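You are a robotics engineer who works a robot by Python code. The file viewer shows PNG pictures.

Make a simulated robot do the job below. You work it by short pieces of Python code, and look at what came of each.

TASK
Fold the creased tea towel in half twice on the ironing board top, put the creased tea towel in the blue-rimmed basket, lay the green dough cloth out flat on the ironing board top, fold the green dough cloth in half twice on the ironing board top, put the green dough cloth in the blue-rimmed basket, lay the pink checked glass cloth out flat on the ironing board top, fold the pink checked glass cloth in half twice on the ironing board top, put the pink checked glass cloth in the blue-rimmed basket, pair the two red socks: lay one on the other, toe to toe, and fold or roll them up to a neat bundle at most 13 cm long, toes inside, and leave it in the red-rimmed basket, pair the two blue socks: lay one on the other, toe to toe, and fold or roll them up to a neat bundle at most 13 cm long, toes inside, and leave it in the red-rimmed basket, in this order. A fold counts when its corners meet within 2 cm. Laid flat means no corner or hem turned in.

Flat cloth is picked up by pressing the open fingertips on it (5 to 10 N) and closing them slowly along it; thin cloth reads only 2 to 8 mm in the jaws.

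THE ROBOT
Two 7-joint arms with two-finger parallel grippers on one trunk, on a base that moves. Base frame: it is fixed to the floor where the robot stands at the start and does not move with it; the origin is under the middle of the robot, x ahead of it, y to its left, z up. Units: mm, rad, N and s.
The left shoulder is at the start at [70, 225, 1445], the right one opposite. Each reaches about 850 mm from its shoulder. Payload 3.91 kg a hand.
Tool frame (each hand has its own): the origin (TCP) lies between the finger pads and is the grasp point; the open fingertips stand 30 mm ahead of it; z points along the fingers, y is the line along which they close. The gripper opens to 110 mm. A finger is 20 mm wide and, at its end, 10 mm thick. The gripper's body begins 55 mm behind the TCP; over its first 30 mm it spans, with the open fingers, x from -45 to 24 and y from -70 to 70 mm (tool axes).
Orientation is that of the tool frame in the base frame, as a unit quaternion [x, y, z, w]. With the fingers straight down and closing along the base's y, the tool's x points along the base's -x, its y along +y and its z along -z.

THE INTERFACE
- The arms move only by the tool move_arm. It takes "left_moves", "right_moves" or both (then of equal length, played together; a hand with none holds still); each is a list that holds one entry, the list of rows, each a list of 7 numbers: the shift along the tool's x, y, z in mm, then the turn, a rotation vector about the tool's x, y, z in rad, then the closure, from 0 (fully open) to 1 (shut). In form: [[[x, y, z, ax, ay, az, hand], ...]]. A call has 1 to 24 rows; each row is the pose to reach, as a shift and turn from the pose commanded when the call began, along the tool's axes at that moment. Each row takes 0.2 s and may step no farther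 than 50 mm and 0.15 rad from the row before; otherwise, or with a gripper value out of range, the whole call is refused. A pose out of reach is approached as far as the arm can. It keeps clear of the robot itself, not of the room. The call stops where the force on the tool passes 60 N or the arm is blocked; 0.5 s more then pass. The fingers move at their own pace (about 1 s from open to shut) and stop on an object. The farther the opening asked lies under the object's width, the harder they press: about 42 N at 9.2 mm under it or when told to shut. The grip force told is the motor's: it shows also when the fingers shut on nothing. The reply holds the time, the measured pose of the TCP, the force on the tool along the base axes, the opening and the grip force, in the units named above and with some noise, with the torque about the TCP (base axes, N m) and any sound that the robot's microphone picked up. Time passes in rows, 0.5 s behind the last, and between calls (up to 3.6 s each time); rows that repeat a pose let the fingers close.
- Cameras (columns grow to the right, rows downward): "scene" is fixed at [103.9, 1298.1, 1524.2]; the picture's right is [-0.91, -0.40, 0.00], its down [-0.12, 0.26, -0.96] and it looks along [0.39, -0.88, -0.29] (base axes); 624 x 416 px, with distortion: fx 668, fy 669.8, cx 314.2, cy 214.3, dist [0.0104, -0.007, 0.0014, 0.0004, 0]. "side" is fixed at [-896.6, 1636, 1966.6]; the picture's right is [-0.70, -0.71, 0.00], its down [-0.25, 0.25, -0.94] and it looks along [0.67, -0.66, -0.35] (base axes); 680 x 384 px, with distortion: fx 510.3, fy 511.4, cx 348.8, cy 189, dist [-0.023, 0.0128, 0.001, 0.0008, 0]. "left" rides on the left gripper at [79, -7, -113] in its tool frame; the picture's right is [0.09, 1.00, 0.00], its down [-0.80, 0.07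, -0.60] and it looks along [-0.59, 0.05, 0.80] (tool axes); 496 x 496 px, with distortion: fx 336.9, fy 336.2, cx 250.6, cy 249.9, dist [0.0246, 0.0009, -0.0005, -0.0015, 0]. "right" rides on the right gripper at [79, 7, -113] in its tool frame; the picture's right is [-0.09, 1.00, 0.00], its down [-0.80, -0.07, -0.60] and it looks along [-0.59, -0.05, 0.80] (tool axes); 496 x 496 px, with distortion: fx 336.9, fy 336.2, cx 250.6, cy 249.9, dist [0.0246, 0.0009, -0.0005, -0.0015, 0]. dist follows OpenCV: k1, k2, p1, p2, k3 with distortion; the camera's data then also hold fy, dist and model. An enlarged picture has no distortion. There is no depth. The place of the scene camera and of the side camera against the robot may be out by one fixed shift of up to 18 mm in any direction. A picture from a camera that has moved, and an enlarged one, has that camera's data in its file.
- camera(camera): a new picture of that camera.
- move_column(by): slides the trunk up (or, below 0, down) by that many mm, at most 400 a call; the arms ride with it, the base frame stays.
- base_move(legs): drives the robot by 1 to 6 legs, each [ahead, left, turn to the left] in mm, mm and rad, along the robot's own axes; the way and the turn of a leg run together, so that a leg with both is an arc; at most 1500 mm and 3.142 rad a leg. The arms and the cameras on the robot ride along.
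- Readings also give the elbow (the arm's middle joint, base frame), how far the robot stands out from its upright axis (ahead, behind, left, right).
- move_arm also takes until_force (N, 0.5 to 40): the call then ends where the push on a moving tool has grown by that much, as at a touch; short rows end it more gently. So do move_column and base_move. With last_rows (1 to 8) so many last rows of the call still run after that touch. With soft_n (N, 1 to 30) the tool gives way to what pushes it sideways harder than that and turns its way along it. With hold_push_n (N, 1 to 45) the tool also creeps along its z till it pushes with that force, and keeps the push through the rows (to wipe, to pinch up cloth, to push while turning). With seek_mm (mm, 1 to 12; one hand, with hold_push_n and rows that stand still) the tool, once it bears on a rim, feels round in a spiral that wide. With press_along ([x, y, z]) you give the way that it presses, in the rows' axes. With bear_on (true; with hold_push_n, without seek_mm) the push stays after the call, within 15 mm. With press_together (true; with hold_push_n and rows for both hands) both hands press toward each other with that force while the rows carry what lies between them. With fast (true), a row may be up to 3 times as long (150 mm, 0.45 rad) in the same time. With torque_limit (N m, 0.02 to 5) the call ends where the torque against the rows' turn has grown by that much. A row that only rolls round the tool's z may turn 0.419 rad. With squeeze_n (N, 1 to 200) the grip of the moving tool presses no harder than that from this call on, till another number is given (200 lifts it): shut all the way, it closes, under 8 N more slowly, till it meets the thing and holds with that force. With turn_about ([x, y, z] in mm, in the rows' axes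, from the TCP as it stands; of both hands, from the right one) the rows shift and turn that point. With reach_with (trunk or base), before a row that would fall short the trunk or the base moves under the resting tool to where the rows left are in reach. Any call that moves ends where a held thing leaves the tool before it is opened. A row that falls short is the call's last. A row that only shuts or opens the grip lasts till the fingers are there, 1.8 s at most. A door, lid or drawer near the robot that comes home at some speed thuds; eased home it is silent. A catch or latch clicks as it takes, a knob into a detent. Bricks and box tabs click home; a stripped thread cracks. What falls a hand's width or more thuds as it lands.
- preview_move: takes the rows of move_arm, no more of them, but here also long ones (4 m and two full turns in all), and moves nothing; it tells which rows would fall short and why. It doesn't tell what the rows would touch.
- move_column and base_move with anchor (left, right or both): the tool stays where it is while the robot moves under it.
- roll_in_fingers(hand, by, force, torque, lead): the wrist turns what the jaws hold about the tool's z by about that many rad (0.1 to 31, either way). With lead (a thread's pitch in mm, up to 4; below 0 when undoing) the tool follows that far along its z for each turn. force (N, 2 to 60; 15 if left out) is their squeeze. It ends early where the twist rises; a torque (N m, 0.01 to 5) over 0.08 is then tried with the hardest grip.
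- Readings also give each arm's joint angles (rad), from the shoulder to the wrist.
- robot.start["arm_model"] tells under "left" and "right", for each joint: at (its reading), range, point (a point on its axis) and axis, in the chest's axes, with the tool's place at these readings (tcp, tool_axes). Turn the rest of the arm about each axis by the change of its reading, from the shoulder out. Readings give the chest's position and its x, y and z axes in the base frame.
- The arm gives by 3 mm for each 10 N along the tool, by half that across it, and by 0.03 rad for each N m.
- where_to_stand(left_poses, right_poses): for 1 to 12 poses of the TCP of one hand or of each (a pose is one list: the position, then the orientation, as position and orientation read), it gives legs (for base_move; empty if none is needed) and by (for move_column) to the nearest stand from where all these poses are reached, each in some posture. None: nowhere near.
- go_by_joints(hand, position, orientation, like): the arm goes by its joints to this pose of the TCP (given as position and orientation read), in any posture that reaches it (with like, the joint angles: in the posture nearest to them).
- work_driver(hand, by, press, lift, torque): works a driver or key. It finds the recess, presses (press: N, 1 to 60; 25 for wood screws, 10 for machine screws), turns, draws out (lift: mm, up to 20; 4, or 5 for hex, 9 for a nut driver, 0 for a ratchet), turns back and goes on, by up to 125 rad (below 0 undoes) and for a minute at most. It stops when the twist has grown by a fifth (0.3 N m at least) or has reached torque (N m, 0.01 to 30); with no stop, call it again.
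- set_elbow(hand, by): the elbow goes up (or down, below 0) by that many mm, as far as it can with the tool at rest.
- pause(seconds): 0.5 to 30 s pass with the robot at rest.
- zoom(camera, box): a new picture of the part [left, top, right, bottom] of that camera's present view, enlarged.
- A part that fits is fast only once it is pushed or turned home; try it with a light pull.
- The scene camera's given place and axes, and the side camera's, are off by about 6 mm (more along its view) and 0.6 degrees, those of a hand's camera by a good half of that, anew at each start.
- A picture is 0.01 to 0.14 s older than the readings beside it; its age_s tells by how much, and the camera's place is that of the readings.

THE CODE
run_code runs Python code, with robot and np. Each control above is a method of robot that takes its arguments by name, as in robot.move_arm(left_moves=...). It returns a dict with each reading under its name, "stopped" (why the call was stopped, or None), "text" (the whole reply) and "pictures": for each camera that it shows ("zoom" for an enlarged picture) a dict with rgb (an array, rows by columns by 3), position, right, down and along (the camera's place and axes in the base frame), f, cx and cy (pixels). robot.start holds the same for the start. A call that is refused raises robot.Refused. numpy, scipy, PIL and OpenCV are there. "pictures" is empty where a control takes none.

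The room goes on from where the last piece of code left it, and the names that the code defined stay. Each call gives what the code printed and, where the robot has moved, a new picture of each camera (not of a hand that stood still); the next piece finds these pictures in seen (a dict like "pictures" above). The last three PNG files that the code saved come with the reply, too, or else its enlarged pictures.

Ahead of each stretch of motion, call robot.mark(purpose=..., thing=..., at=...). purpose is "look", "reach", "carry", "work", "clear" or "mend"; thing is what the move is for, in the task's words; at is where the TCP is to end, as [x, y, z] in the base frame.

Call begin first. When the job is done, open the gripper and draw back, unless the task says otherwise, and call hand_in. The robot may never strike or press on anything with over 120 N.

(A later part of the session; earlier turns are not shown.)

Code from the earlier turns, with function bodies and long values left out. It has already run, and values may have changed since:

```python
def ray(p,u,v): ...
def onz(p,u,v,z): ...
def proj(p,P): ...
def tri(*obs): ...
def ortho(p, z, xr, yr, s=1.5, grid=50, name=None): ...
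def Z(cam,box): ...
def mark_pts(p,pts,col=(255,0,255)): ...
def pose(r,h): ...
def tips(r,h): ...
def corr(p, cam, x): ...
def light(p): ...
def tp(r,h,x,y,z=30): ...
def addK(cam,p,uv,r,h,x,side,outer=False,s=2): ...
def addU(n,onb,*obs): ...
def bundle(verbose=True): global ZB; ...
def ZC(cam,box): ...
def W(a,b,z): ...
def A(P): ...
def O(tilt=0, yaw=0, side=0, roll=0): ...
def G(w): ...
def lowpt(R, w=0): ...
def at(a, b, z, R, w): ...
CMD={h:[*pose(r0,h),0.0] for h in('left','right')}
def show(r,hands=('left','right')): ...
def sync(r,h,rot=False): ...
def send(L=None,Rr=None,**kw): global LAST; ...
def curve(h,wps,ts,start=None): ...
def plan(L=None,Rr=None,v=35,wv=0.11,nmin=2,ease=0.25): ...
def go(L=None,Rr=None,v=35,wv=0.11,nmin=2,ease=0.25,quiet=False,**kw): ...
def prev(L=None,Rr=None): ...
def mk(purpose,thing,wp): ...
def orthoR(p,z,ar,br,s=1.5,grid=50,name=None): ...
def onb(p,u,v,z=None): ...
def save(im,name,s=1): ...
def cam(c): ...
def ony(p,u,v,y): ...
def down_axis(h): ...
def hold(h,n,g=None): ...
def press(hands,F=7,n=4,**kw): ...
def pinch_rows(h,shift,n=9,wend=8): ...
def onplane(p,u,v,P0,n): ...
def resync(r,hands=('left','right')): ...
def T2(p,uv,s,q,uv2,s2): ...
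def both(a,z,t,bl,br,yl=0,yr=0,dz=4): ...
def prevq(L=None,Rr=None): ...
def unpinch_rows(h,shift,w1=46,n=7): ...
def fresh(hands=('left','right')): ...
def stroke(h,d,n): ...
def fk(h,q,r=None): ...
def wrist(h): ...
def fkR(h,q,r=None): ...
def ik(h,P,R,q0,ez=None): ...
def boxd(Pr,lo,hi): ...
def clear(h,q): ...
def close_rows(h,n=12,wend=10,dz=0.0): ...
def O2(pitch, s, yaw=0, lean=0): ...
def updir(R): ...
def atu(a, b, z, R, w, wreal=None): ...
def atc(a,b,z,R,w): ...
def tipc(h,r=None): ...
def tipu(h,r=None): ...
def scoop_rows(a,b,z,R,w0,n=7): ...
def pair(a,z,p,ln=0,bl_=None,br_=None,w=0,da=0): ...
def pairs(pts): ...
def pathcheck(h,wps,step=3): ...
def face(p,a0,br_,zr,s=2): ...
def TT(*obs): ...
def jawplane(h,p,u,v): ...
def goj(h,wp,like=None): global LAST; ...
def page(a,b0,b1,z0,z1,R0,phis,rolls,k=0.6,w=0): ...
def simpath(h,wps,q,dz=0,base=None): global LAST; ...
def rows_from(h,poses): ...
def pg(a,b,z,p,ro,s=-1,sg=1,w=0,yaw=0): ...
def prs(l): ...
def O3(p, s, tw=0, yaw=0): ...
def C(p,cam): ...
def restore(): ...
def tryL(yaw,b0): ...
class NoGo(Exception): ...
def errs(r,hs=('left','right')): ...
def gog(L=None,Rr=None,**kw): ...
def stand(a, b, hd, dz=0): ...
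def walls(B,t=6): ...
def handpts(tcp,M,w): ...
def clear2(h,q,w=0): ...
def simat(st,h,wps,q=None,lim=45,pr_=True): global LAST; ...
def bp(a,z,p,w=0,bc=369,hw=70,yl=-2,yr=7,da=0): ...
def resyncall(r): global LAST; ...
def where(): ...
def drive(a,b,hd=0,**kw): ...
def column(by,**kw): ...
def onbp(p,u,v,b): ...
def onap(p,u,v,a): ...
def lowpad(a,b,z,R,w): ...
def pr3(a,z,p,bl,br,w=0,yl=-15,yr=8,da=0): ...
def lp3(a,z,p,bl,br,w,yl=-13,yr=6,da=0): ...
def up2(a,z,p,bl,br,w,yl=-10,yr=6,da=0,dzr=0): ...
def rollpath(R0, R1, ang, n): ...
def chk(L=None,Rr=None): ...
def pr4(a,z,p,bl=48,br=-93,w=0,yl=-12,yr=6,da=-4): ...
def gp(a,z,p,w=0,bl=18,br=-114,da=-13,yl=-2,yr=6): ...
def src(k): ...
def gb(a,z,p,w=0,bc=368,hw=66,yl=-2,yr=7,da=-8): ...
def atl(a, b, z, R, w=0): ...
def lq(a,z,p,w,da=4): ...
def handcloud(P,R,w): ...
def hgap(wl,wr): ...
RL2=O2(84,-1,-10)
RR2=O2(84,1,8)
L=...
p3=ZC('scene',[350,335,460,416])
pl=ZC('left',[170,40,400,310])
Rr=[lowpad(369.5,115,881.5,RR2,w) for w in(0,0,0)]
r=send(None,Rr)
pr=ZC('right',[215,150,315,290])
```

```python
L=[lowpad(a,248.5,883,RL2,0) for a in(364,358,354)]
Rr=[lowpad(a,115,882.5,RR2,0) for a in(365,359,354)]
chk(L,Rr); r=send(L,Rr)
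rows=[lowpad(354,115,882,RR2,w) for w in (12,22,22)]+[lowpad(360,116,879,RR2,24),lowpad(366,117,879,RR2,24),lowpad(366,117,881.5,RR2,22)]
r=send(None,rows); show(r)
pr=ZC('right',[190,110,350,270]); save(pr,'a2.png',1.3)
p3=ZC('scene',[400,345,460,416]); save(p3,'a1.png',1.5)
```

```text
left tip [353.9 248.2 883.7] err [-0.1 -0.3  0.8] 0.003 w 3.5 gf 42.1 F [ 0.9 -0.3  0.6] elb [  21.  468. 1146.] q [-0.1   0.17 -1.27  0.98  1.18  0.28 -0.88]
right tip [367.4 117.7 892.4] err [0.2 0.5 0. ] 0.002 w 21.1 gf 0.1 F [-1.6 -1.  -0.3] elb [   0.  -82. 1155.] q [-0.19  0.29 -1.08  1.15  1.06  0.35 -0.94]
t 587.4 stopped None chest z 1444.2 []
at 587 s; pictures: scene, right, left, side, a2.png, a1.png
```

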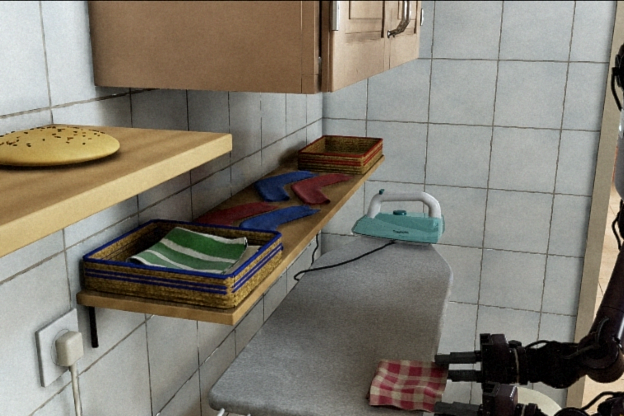

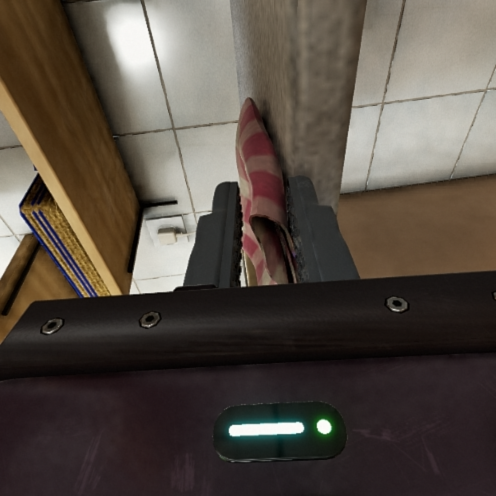

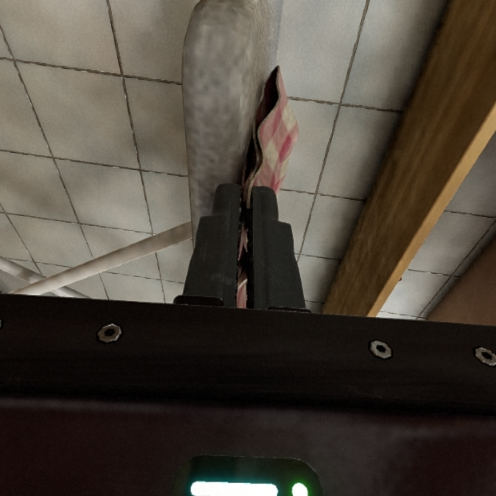

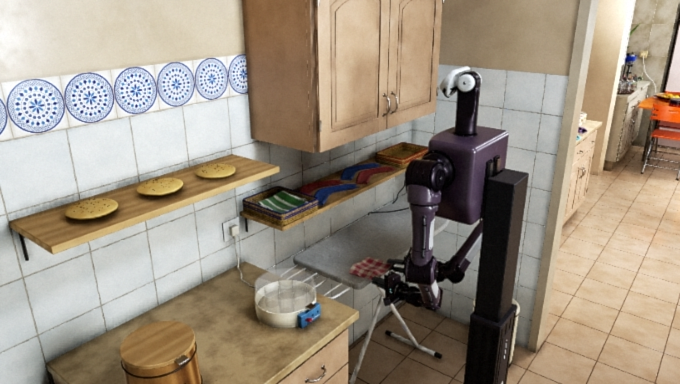

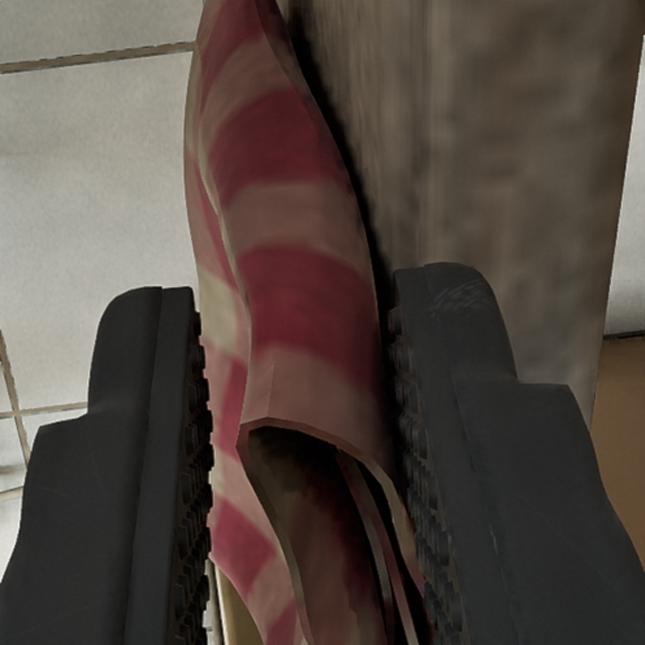

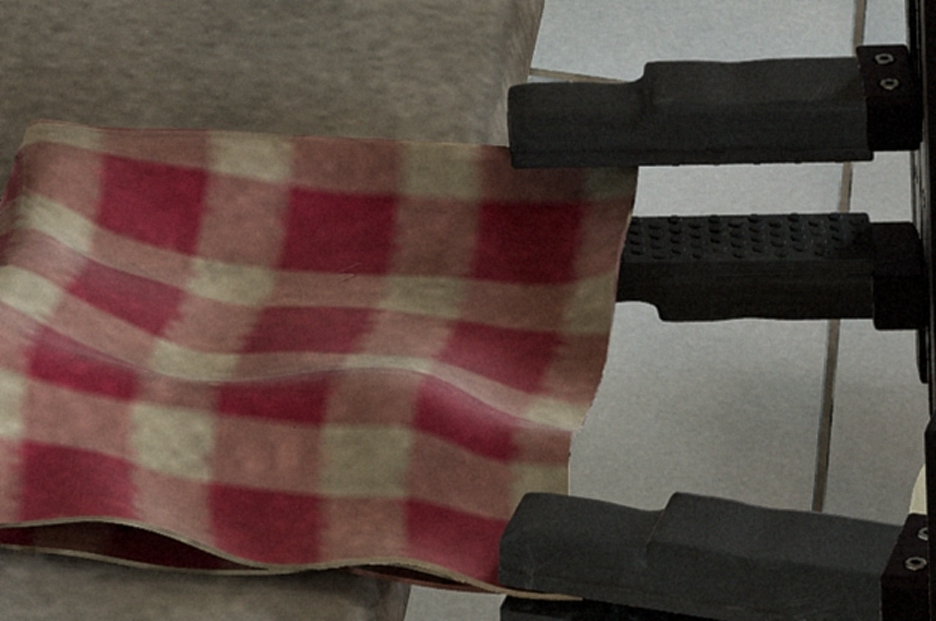

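```python
r=send(None,[lowpad(366,116,882,RR2,w) for w in (12,0,0,0)]); show(r,['right'])
def gq(a,z,p,da,w=0,bl=248,br=115): return atc(a,bl,z,O3(p,-1,-10),w),atc(a+da,br,z,O3(p,1,8),w)
L,Rr=prs([gq(358,902,84,10),gq(385,938,78,8),gq(428,992,62,6),gq(478,1022,42,3)])
mk('work','pink checked glass cloth',gq(391,894,76,-5)[0])
r=gog(L,Rr,v=28,wv=0.11)
p3=ZC('scene',[310,280,450,410]); save(p3,'a1.png',1.5)
pd=ZC('side',[330,205,410,285]); save(pd,'a2.png',1.4)
```

```text
right tip [366.6 116.3 882.2] err [0.6 0.2 0.2] 0.002 w 4.0 gf 41.7 F [-1.1 -0.8  1.1] elb [   2.  -73. 1153.] q [-0.18  0.26 -1.07  1.08  1.06  0.38 -0.92]
t 588.3 stopped None chest z 1444.2 []
left tip [ 479.1  257.6 1020.8] err [-0.1 -0.2  0. ] 0.006 w 3.5 gf 42.2 F [-0.4 -2.1  1.9] elb [  84.  549. 1169.] q [ 0.09  0.43 -0.82  1.92  0.19 -1.04 -0.87]
right tip [ 482.2  106.  1021.1] err [0.2 0.8 0.1] 0.003 w 4.0 gf 42.0 F [-2.  -1.5 -2. ] elb [  62. -153. 1179.] q [ 0.    0.52 -0.65  1.98  0.02 -1.01 -0.8 ]
t 590.8 stopped None chest z 1444.4 []
at 591 s; pictures: scene, right, left, side, a1.png, a2.png
```

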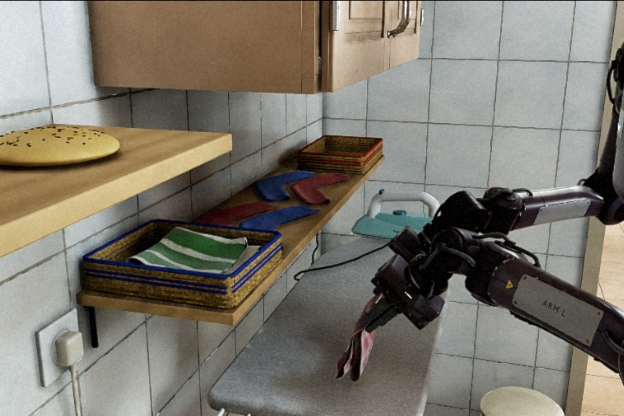

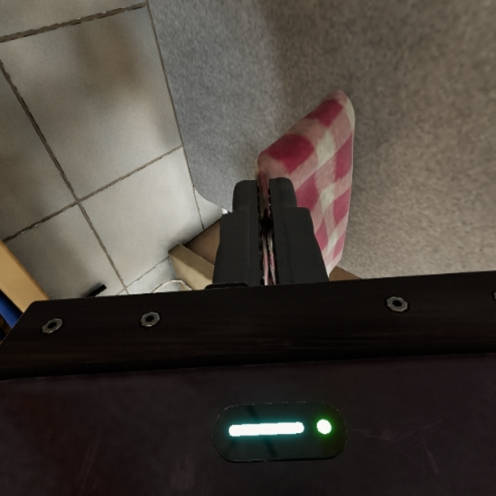

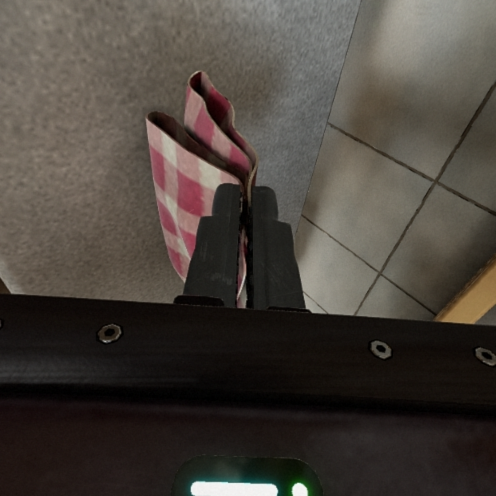

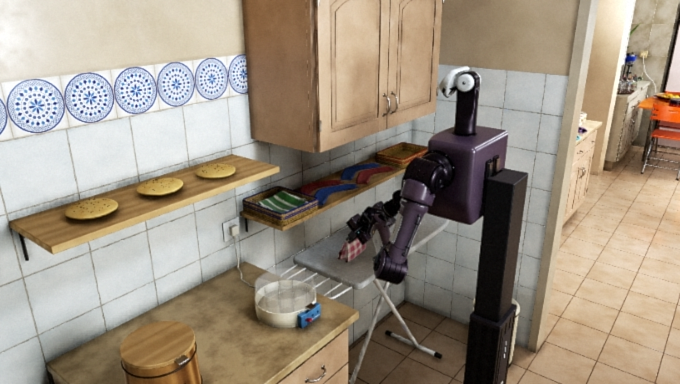

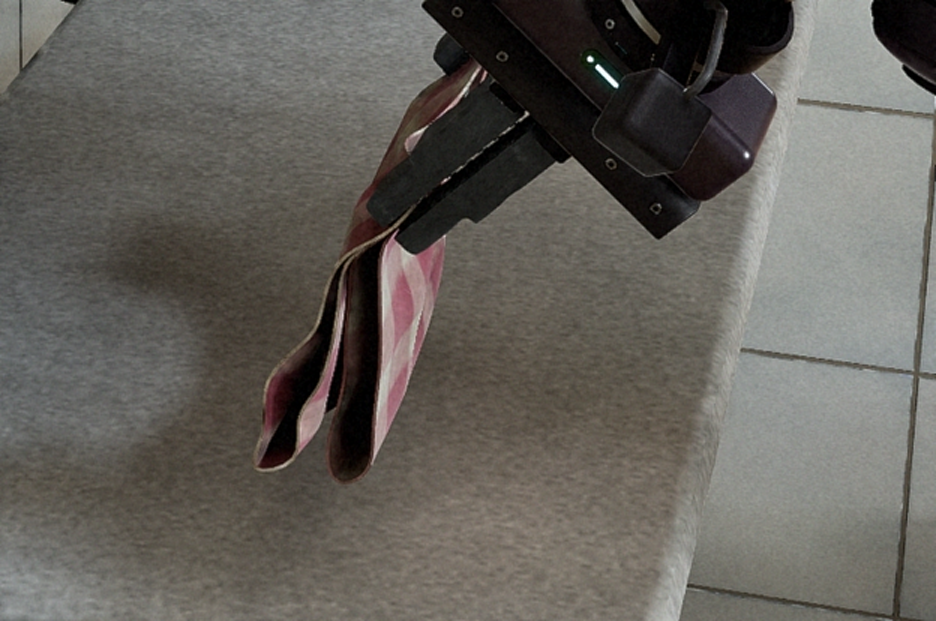

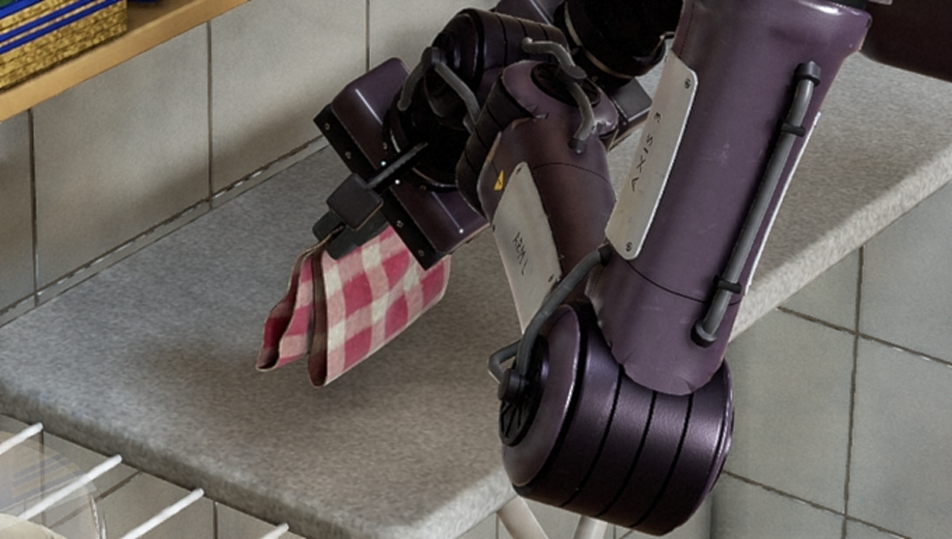

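```python
L,Rr=prs([gq(500,968,40,2),gq(470,932,50,0),gq(432,906,64,-3),gq(392,894,76,-5)])
r=gog(L,Rr,v=26,wv=0.11)
p3=ZC('scene',[335,325,460,416]); save(p3,'a1.png',1.5)
pd=ZC('side',[335,235,405,285]); save(pd,'a2.png',1.4)
```

```text
left tip [391.8 247.2 894.3] err [-0.3 -0.8  0.4] 0.004 w 3.3 gf 42.2 F [-1.6  0.6  1.2] elb [  30.  502. 1152.] q [-0.07  0.28 -1.22  1.24  1.    0.07 -0.98]
right tip [386.7 115.9 893.6] err [-0.3  0.9 -0.4] 0.003 w 4.0 gf 42.3 F [-0.7 -0.3 -1. ] elb [   6. -109. 1162.] q [-0.17  0.38 -1.08  1.33  0.94  0.13 -0.99]
t 593.7 stopped None chest z 1444.5 []
at 594 s; pictures: scene, right, left, side, a1.png, a2.png
```

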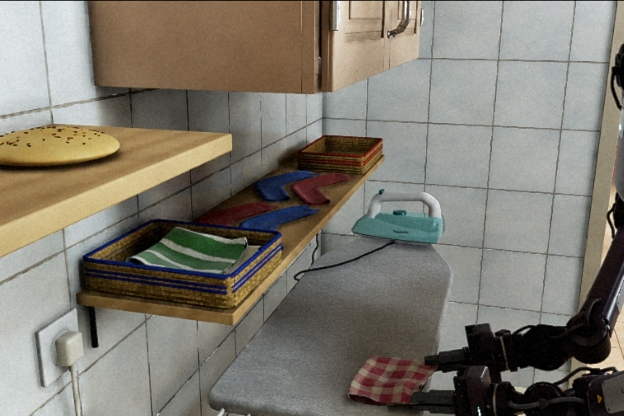

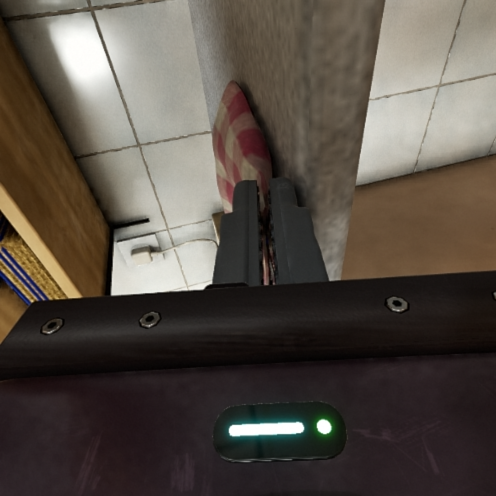

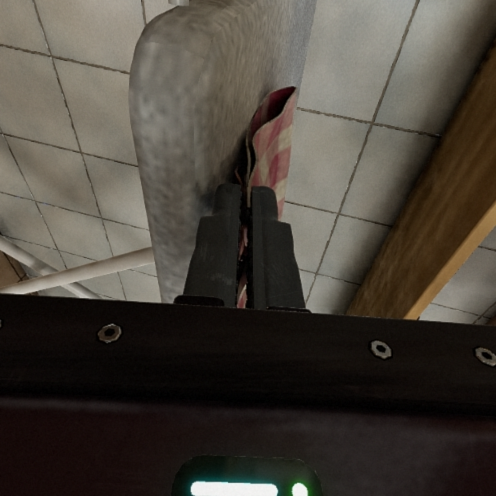

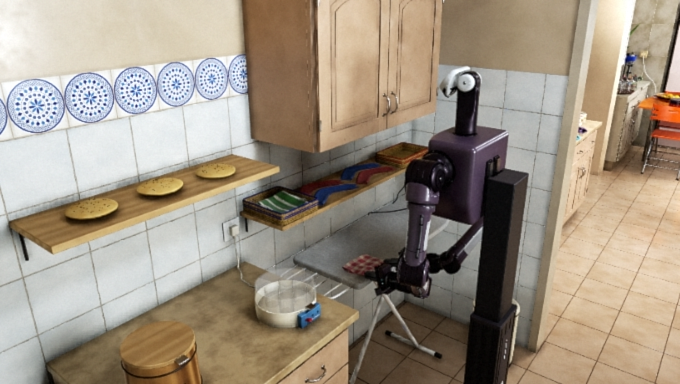

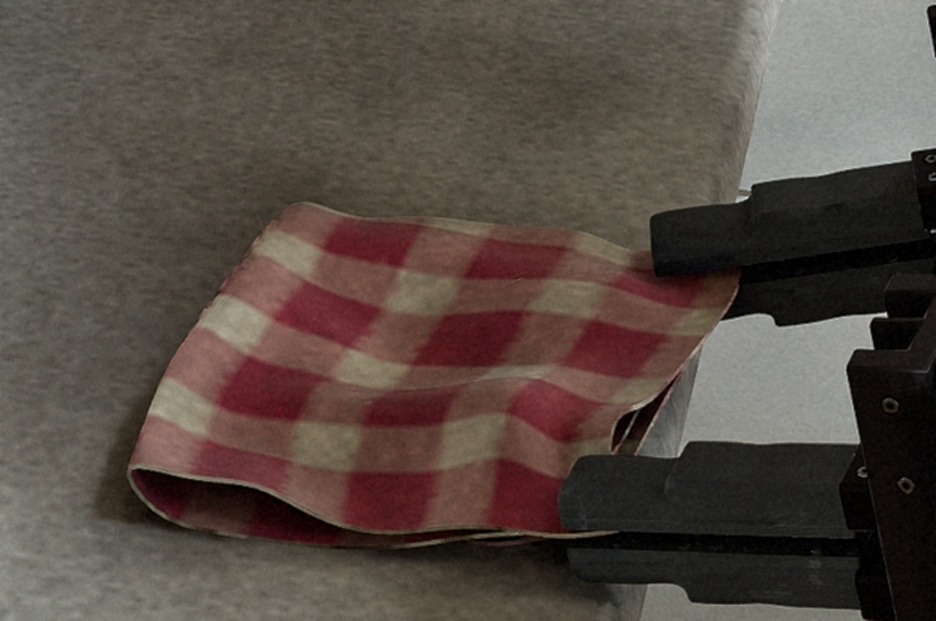

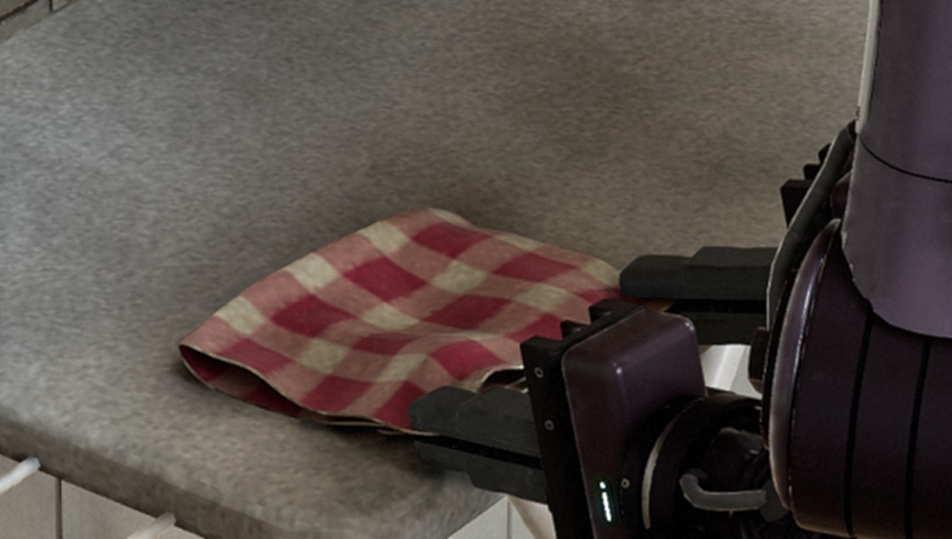

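```python
fresh()
RLx=CMD['left'][1]; RRx=CMD['right'][1]
l0=[lowpad(392,248,892.5,RLx,w) for w in (12,24,24)]
l1=[lowpad(390,260,892.5,RLx,26),lowpad(386,274,892.5,RLx,26),lowpad(376,286,893,RLx,28),lowpad(352,292,893,RLx,30)]
mk('clear','pink checked glass cloth',l1[-1])
chk(l0+l1,None); r=send(l0+l1,None)
r0=[lowpad(387,115,892.5,RRx,w) for w in (14,28,40,40)]
r1=[lowpad(385,106,892,RRx,40),lowpad(380,95,891.5,RRx,40),lowpad(370,83,891.5,RRx,40),lowpad(356,74,891,RRx,40)]
mk('clear','pink checked glass cloth',r1[-1])
chk(None,r0+r1); r=send(None,r0+r1); show(r)
p3=ZC('scene',[335,325,460,416]); save(p3,'a1.png',1.5)
pd=ZC('side',[335,240,395,285]); save(pd,'a2.png',1.4)
pl=ZC('left',[170,110,330,310]); save(pl,'a3.png',1.5)
```

```text
left tip [355.7 292.  907.5] err [ 0.1 -0.2 -0. ] 0.007 w 30.4 gf 0.1 F [-0.3  1.5  1.3] elb [   7.  547. 1168.] q [-0.16  0.44 -1.22  1.41  1.04  0.08 -0.98]
right tip [360.9  73.2 910.5] err [ 0.1 -0.8  0.2] 0.006 w 40.3 gf 0.2 F [-0.9 -0.3 -1.5] elb [ -12. -152. 1184.] q [-0.25  0.53 -1.06  1.48  0.96  0.12 -0.97]
t 597.7 stopped None chest z 1444.4 []
at 598 s; pictures: scene, right, left, side, a1.png, a2.png, a3.png
```

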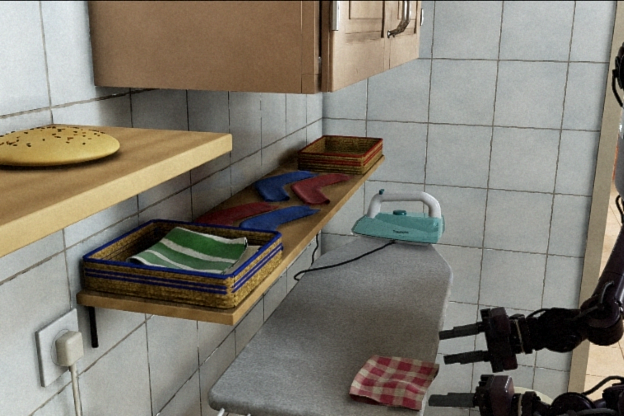

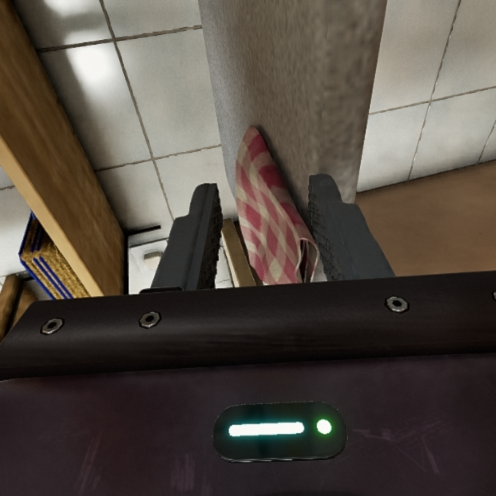

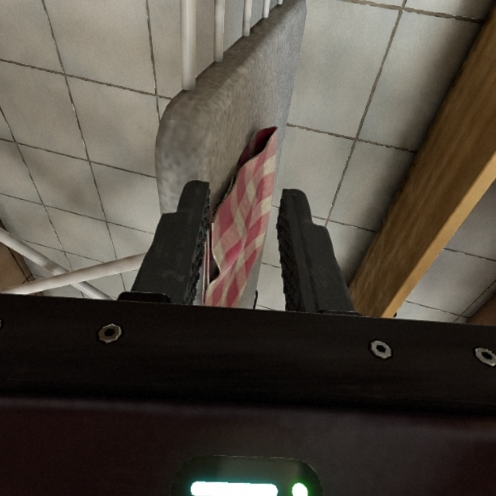

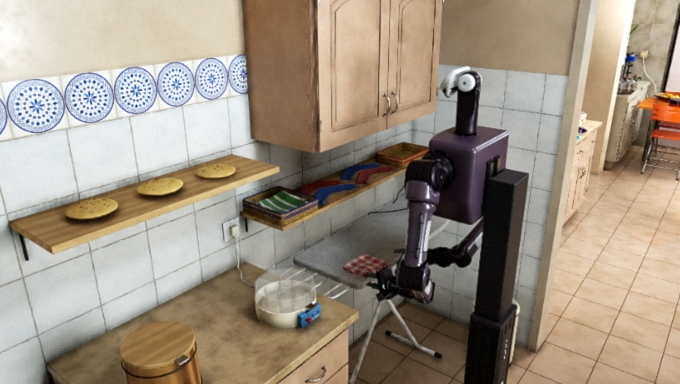

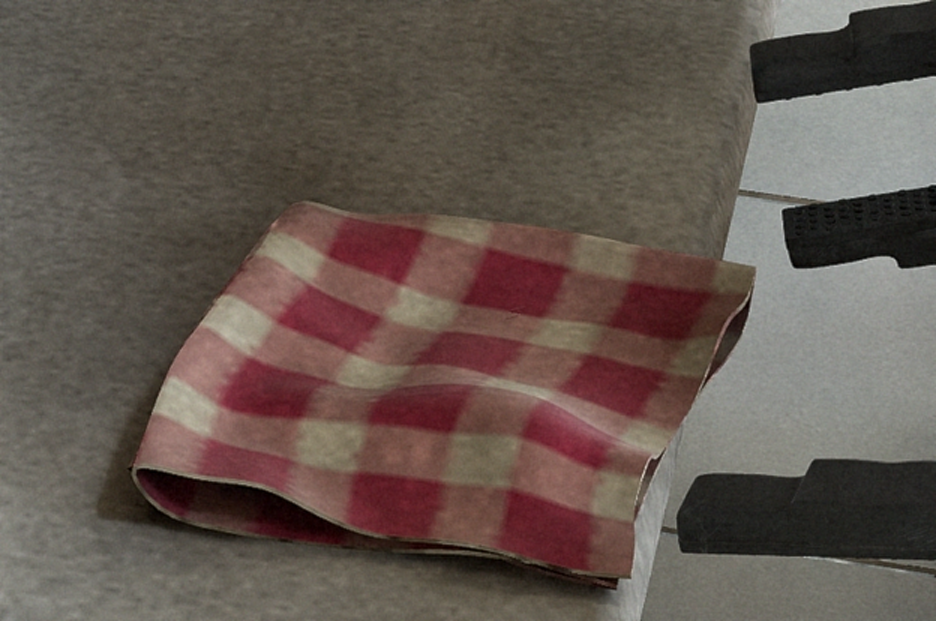

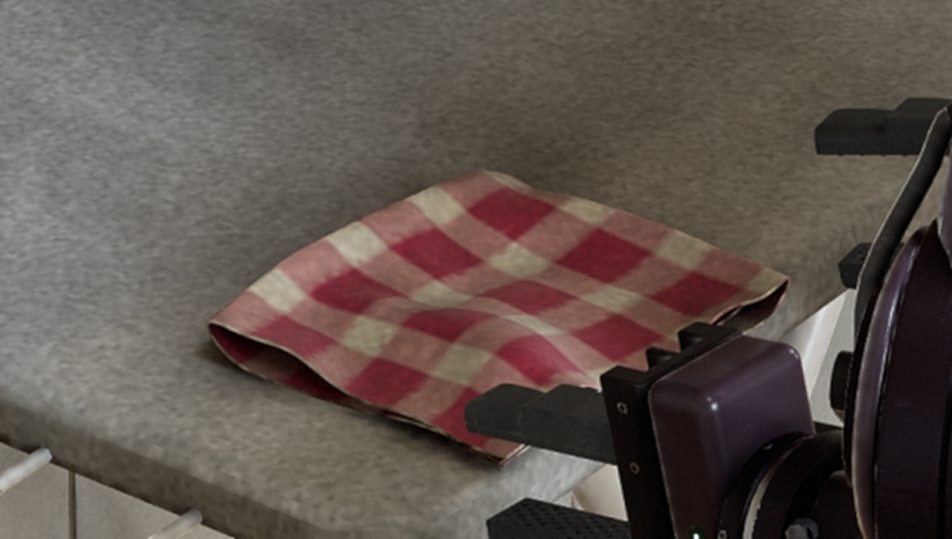

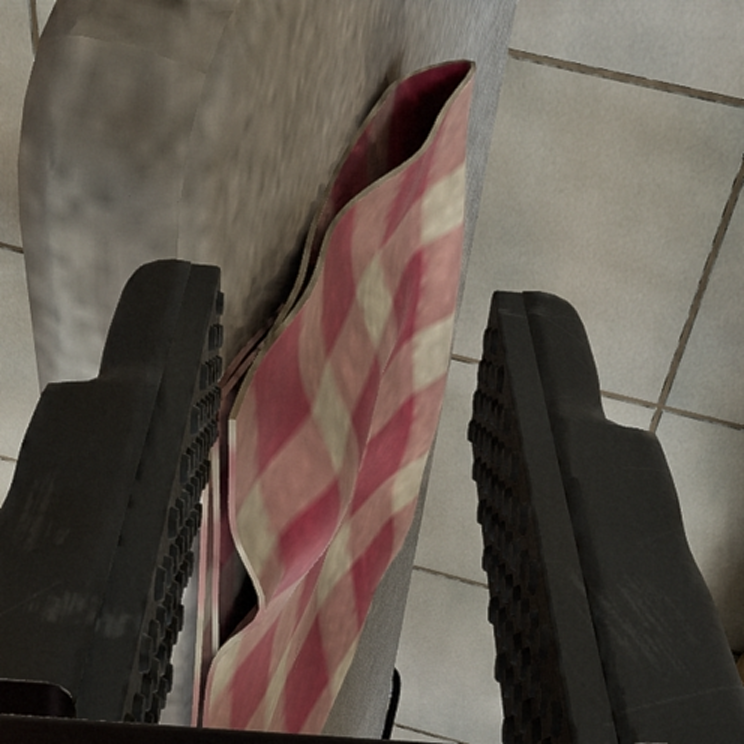

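```python
h1=ZC('scene',[310,280,450,410]); h2=ZC('side',[330,205,410,285])
print('hang lower',TT((h1,347/1.5,483/1.5),(h2,318/1.4,387/1.4)),'hang top',TT((h1,262/1.5,469/1.5),(h2,260/1.4,370/1.4)))
print('top',TT((p3,631/1.5,577/1.5),(pl,233/1.5,418/1.5)),'bot',onb(p3,616/1.5,588/1.5,881))
print('F',TT((p3,131/1.5,470/1.5),(pd,209/1.4,324/1.4),(pl,473/1.5,63/1.5)))
print('P',TT((p3,755/1.5,267/1.5),(pd,789/1.4,278/1.4)))
p4=ZC('scene',[345,380,385,410]); save(p4,'a1.png',1.4)
p5=ZC('scene',[405,395,430,416]); save(p5,'a2.png',1.2)
pl2=ZC('left',[215,115,295,215]); save(pl2,'a3.png',1.4)
```

```text
hang lower (array([494.4, 241.2, 910.5]), [0.1, 0.1]) hang top (array([520.4, 266.4, 925.4]), [0.6, 0.6])
top (array([374.8, 259.2, 886.9]), [0.4, 0.4]) bot [378.6 256.6 881. ]
F (array([500.1, 262.1, 897.1]), [1.2, 1.4, 1.2])
P (array([359.9, 103.1, 891.3]), [0.1, 0.1])
at 598 s; pictures: a1.png, a2.png, a3.png
```

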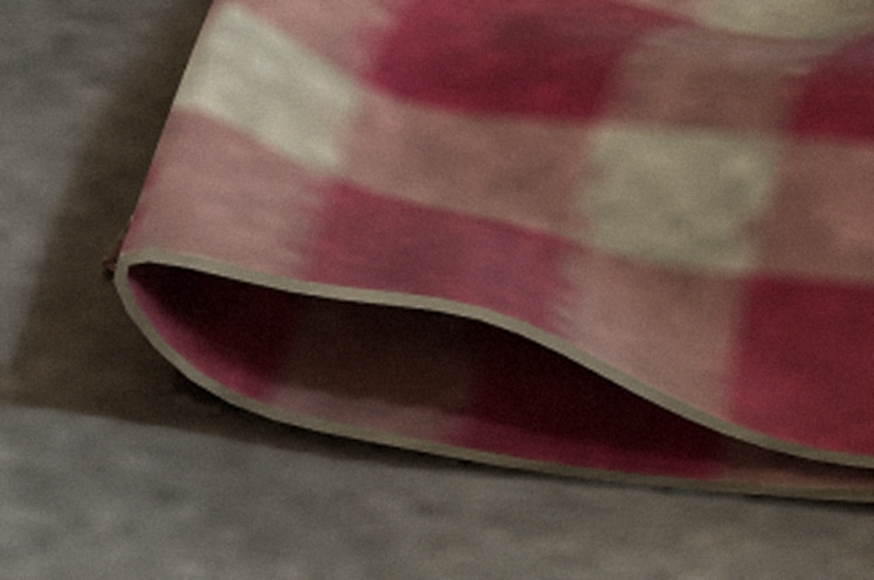

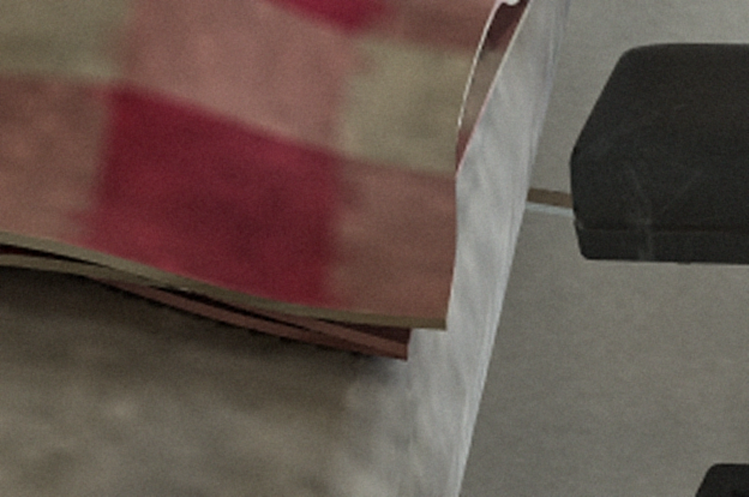

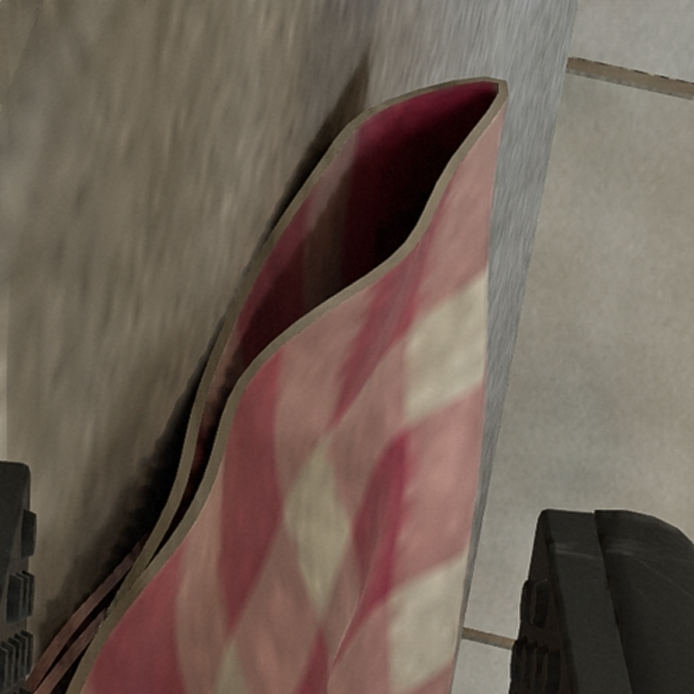

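```python
print('Q',TT((p3,303/1.5,203/1.5),(pd,487/1.4,171/1.4)),'lower far',[onb(p4,104/1.4,263/1.4,z) for z in(883,886,889)])
print('edge',TT((p3,262/1.5,240/1.5),(pd,415/1.4,199/1.4)),TT((p3,203/1.5,317/1.5),(pd,330/1.4,235/1.4)))
fresh(['right'])
RR=O2(45,1,8)
Rr=[atc(395,90,950,O2(60,1,8),20),atc(460,135,945,RR,0),atl(482,145,912,RR)]
simat(None,'right',Rr); print([hgap(CMD['left'],w) for w in Rr])
```

```text
Q (array([485.8, 111.9, 896.8]), [0.1, 0.1]) lower far [array([506.9, 239.7, 883. ]), array([505.8, 244.6, 886. ]), array([504.8, 249.4, 889. ])]
edge (array([489.8, 151.3, 903. ]), [1.8, 1.8]) (array([497.5, 192.7, 902.2]), [0.4, 0.4])
   r 0.0 [-0.18, 0.65, -1.01, 1.83, 0.75, -0.39, -1.13] el [7.0, -182.0, 1197.0] wr [206.0, 63.0, 1060.0] {}
   r 0.0 [0.0, 0.45, -0.87, 1.75, 0.41, -0.81, -1.1] el [56.0, -130.0, 1167.0] wr [306.0, 113.0, 1101.0] {}
   r 0.0 [0.07, 0.36, -0.86, 1.58, 0.36, -0.75, -1.07] el [76.0, -106.0, 1160.0] wr [335.0, 124.0, 1075.0] {'board': 32}
[141, 111, 108]
at 598 s; pictures: none, as the robot has not moved
```

```python
Rr=[atc(392,88,950,O2(60,1,8),20),atc(455,135,940,RR,0),atl(474,150,905,RR),atl(475,150,892,RR)]
mk('mend','pink checked glass cloth',Rr[-1])
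r=gog(None,Rr,v=28,wv=0.12)
r=send(None,[atl(475,150,z,RR) for z in(889,887,885,883.5,882.5)],until_force=5); show(r,['right']); print(tipc('right'))
p3=ZC('scene',[335,325,460,416]); save(p3,'a1.png',1.5)
```

```text
right tip [481.9 151.9 899.1] err [-0.2  0.9  0. ] 0.003 w 0.0 gf 32.9 F [-1.1 -0.9 -0.2] elb [  81. -106. 1160.] q [ 0.08  0.36 -0.93  1.54  0.4  -0.71 -1.04]
t 600.0 stopped None chest z 1443.5 []
right tip [482.2 152.  890.5] err [0.1 1.  0.8] 0.004 w 0.0 gf 33.1 F [-2.3 -1.3  2.6] elb [  82. -103. 1159.] q [ 0.09  0.35 -0.93  1.5   0.4  -0.68 -1.03]
t 601.3 stopped None chest z 1443.6 []
[482.2 152.  890.5]
at 601 s; pictures: scene, right, side, a1.png
```

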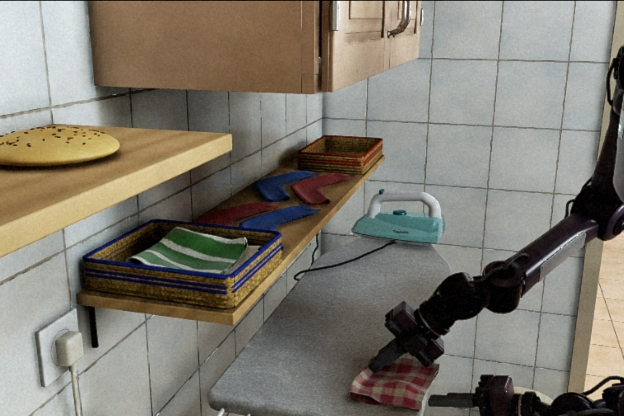

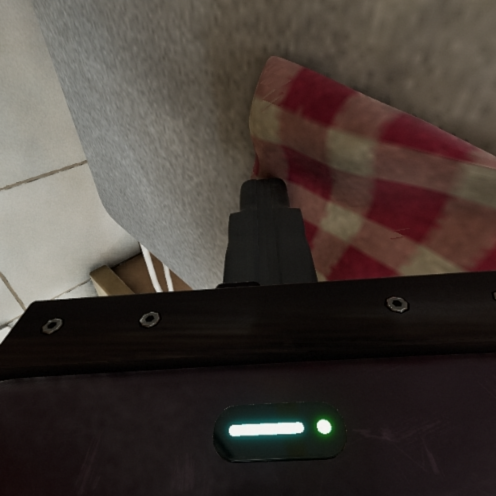

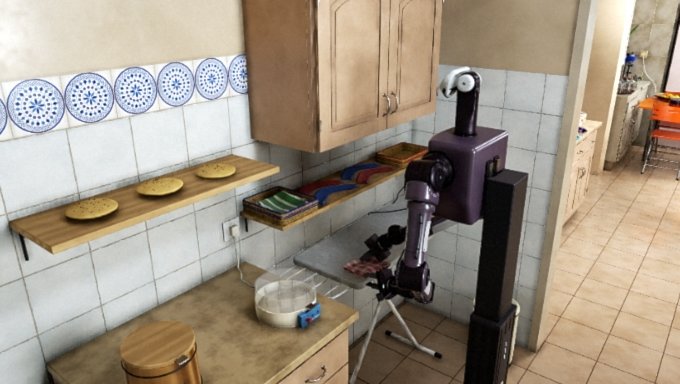

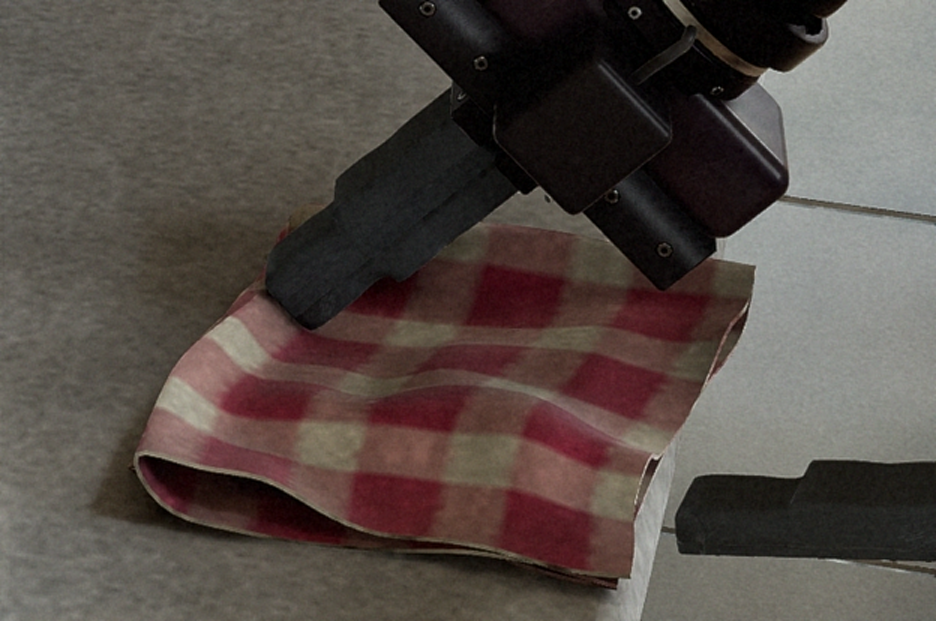

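```python
r=send(None,[atl(475,b,882.5,RR) for b in(146,141,137,134)]); show(r,['right'])
p3=ZC('scene',[335,325,460,416]); save(p3,'a1.png',1.5)
pd=ZC('side',[335,240,395,285]); save(pd,'a2.png',1.4)
```

```text
right tip [482.5 135.9 890.1] err [0.4 1.  0.5] 0.003 w 0.0 gf 32.6 F [-2.  -0.4 -1.1] elb [  78. -113. 1162.] q [ 0.07  0.39 -0.9   1.52  0.36 -0.68 -1.01]
t 602.5 stopped None chest z 1443.5 []
at 603 s; pictures: scene, right, side, a1.png, a2.png
```

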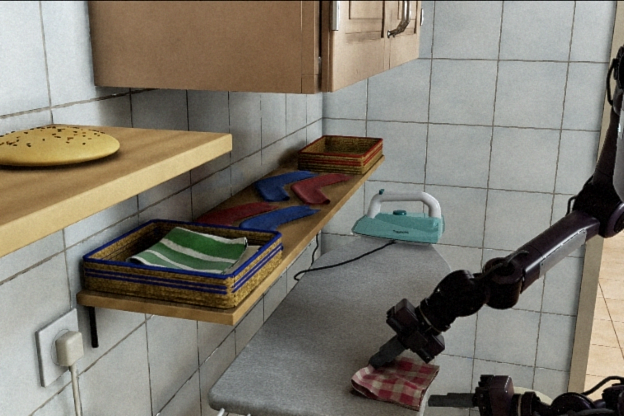

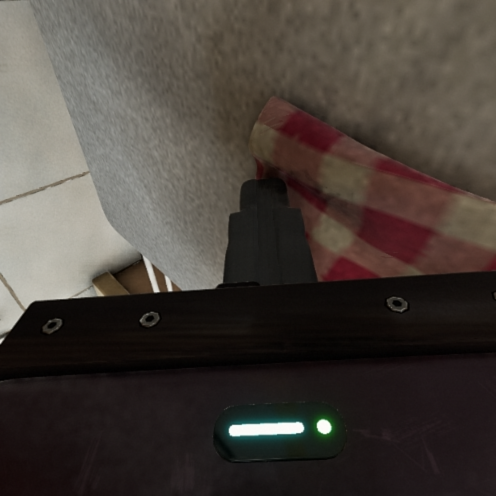

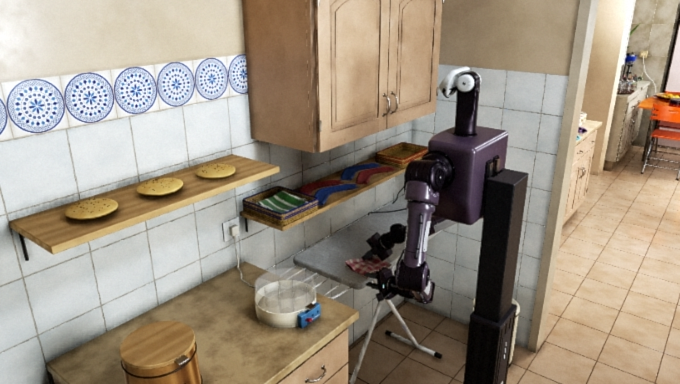

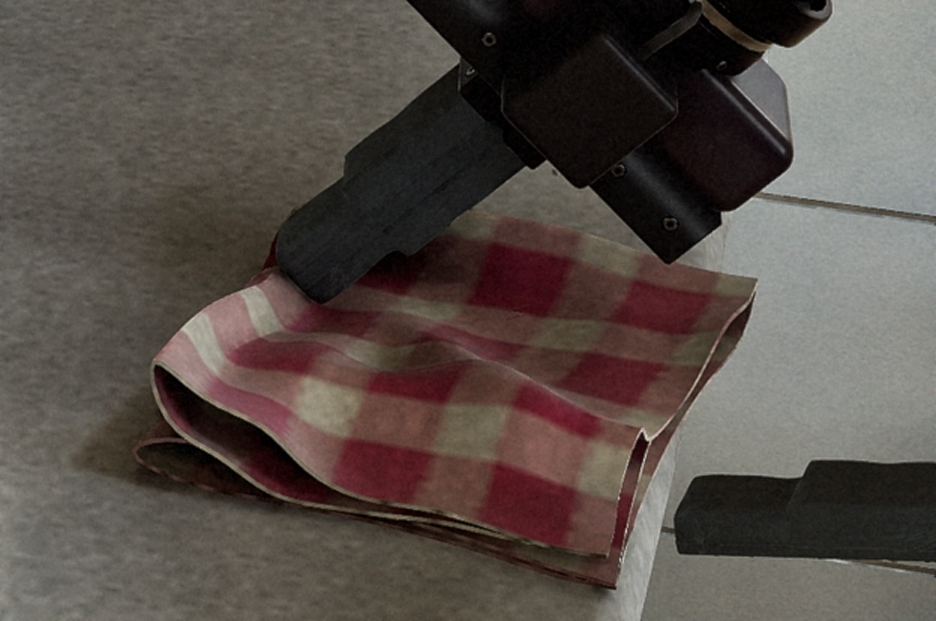

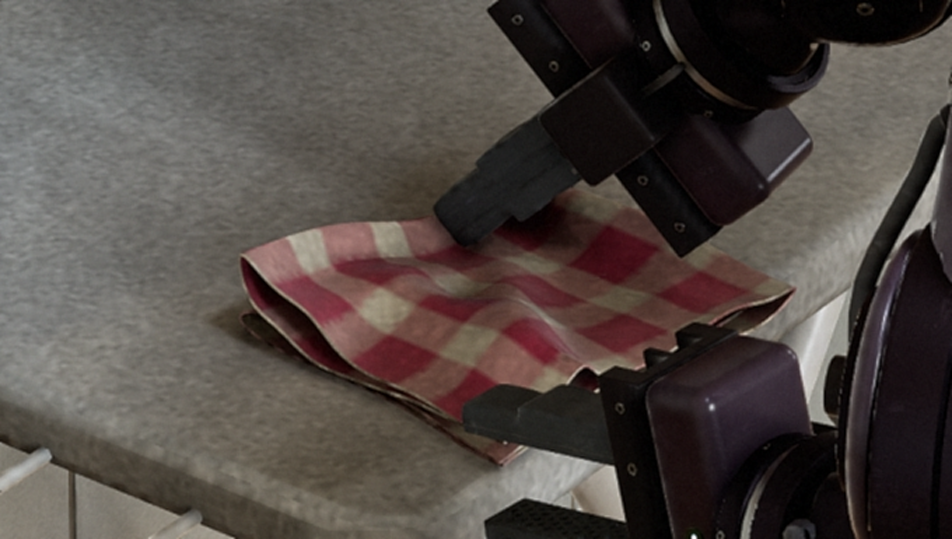

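```python
RRc=O2(84,1,8)
Rr=[atl(474,134,900,RR),atc(455,122,940,O2(48,1,8),8),atc(385,90,945,O2(64,1,8),28),lowpad(352,76,890,O2(80,1,8),40)]
mk('clear','pink checked glass cloth',Rr[-1])
simat(None,'right',Rr)
r=gog(None,Rr,v=26,wv=0.12)
p3=ZC('scene',[335,325,460,416]); save(p3,'a1.png',1.5)
pd=ZC('side',[335,240,395,285]); save(pd,'a2.png',1.4)
pl=ZC('left',[170,110,330,310]); save(pl,'a3.png',1.5)
```

```text
r 0.0 [0.07, 0.41, -0.89, 1.58, 0.35, -0.72, -1.02] el [75.0, -119.0, 1164.0] wr [327.0, 113.0, 1063.0] {'board': 20}
   r 0.0 [-0.01, 0.51, -0.91, 1.76, 0.46, -0.73, -1.06] el [53.0, -147.0, 1174.0] wr [293.0, 99.0, 1087.0] {}
   r 0.0 [-0.23, 0.62, -1.02, 1.79, 0.81, -0.27, -1.14] el [-3.0, -175.0, 1194.0] wr [189.0, 62.0, 1041.0] {'board': 44}
   r 0.0 [-0.26, 0.48, -1.05, 1.4, 0.99, 0.24, -0.99] el [-18.0, -136.0, 1176.0] wr [141.0, 46.0, 948.0] {'board': 20}
right tip [355.2  77.6 909.8] err [-0.2  1.1  0.1] 0.005 w 40.0 gf 0.0 F [-1.4 -1.1 -0.7] elb [ -13. -138. 1176.] q [-0.25  0.48 -1.09  1.4   1.03  0.22 -0.98]
t 604.9 stopped None chest z 1443.5 []
at 605 s; pictures: scene, right, side, a1.png, a2.png, a3.png
```

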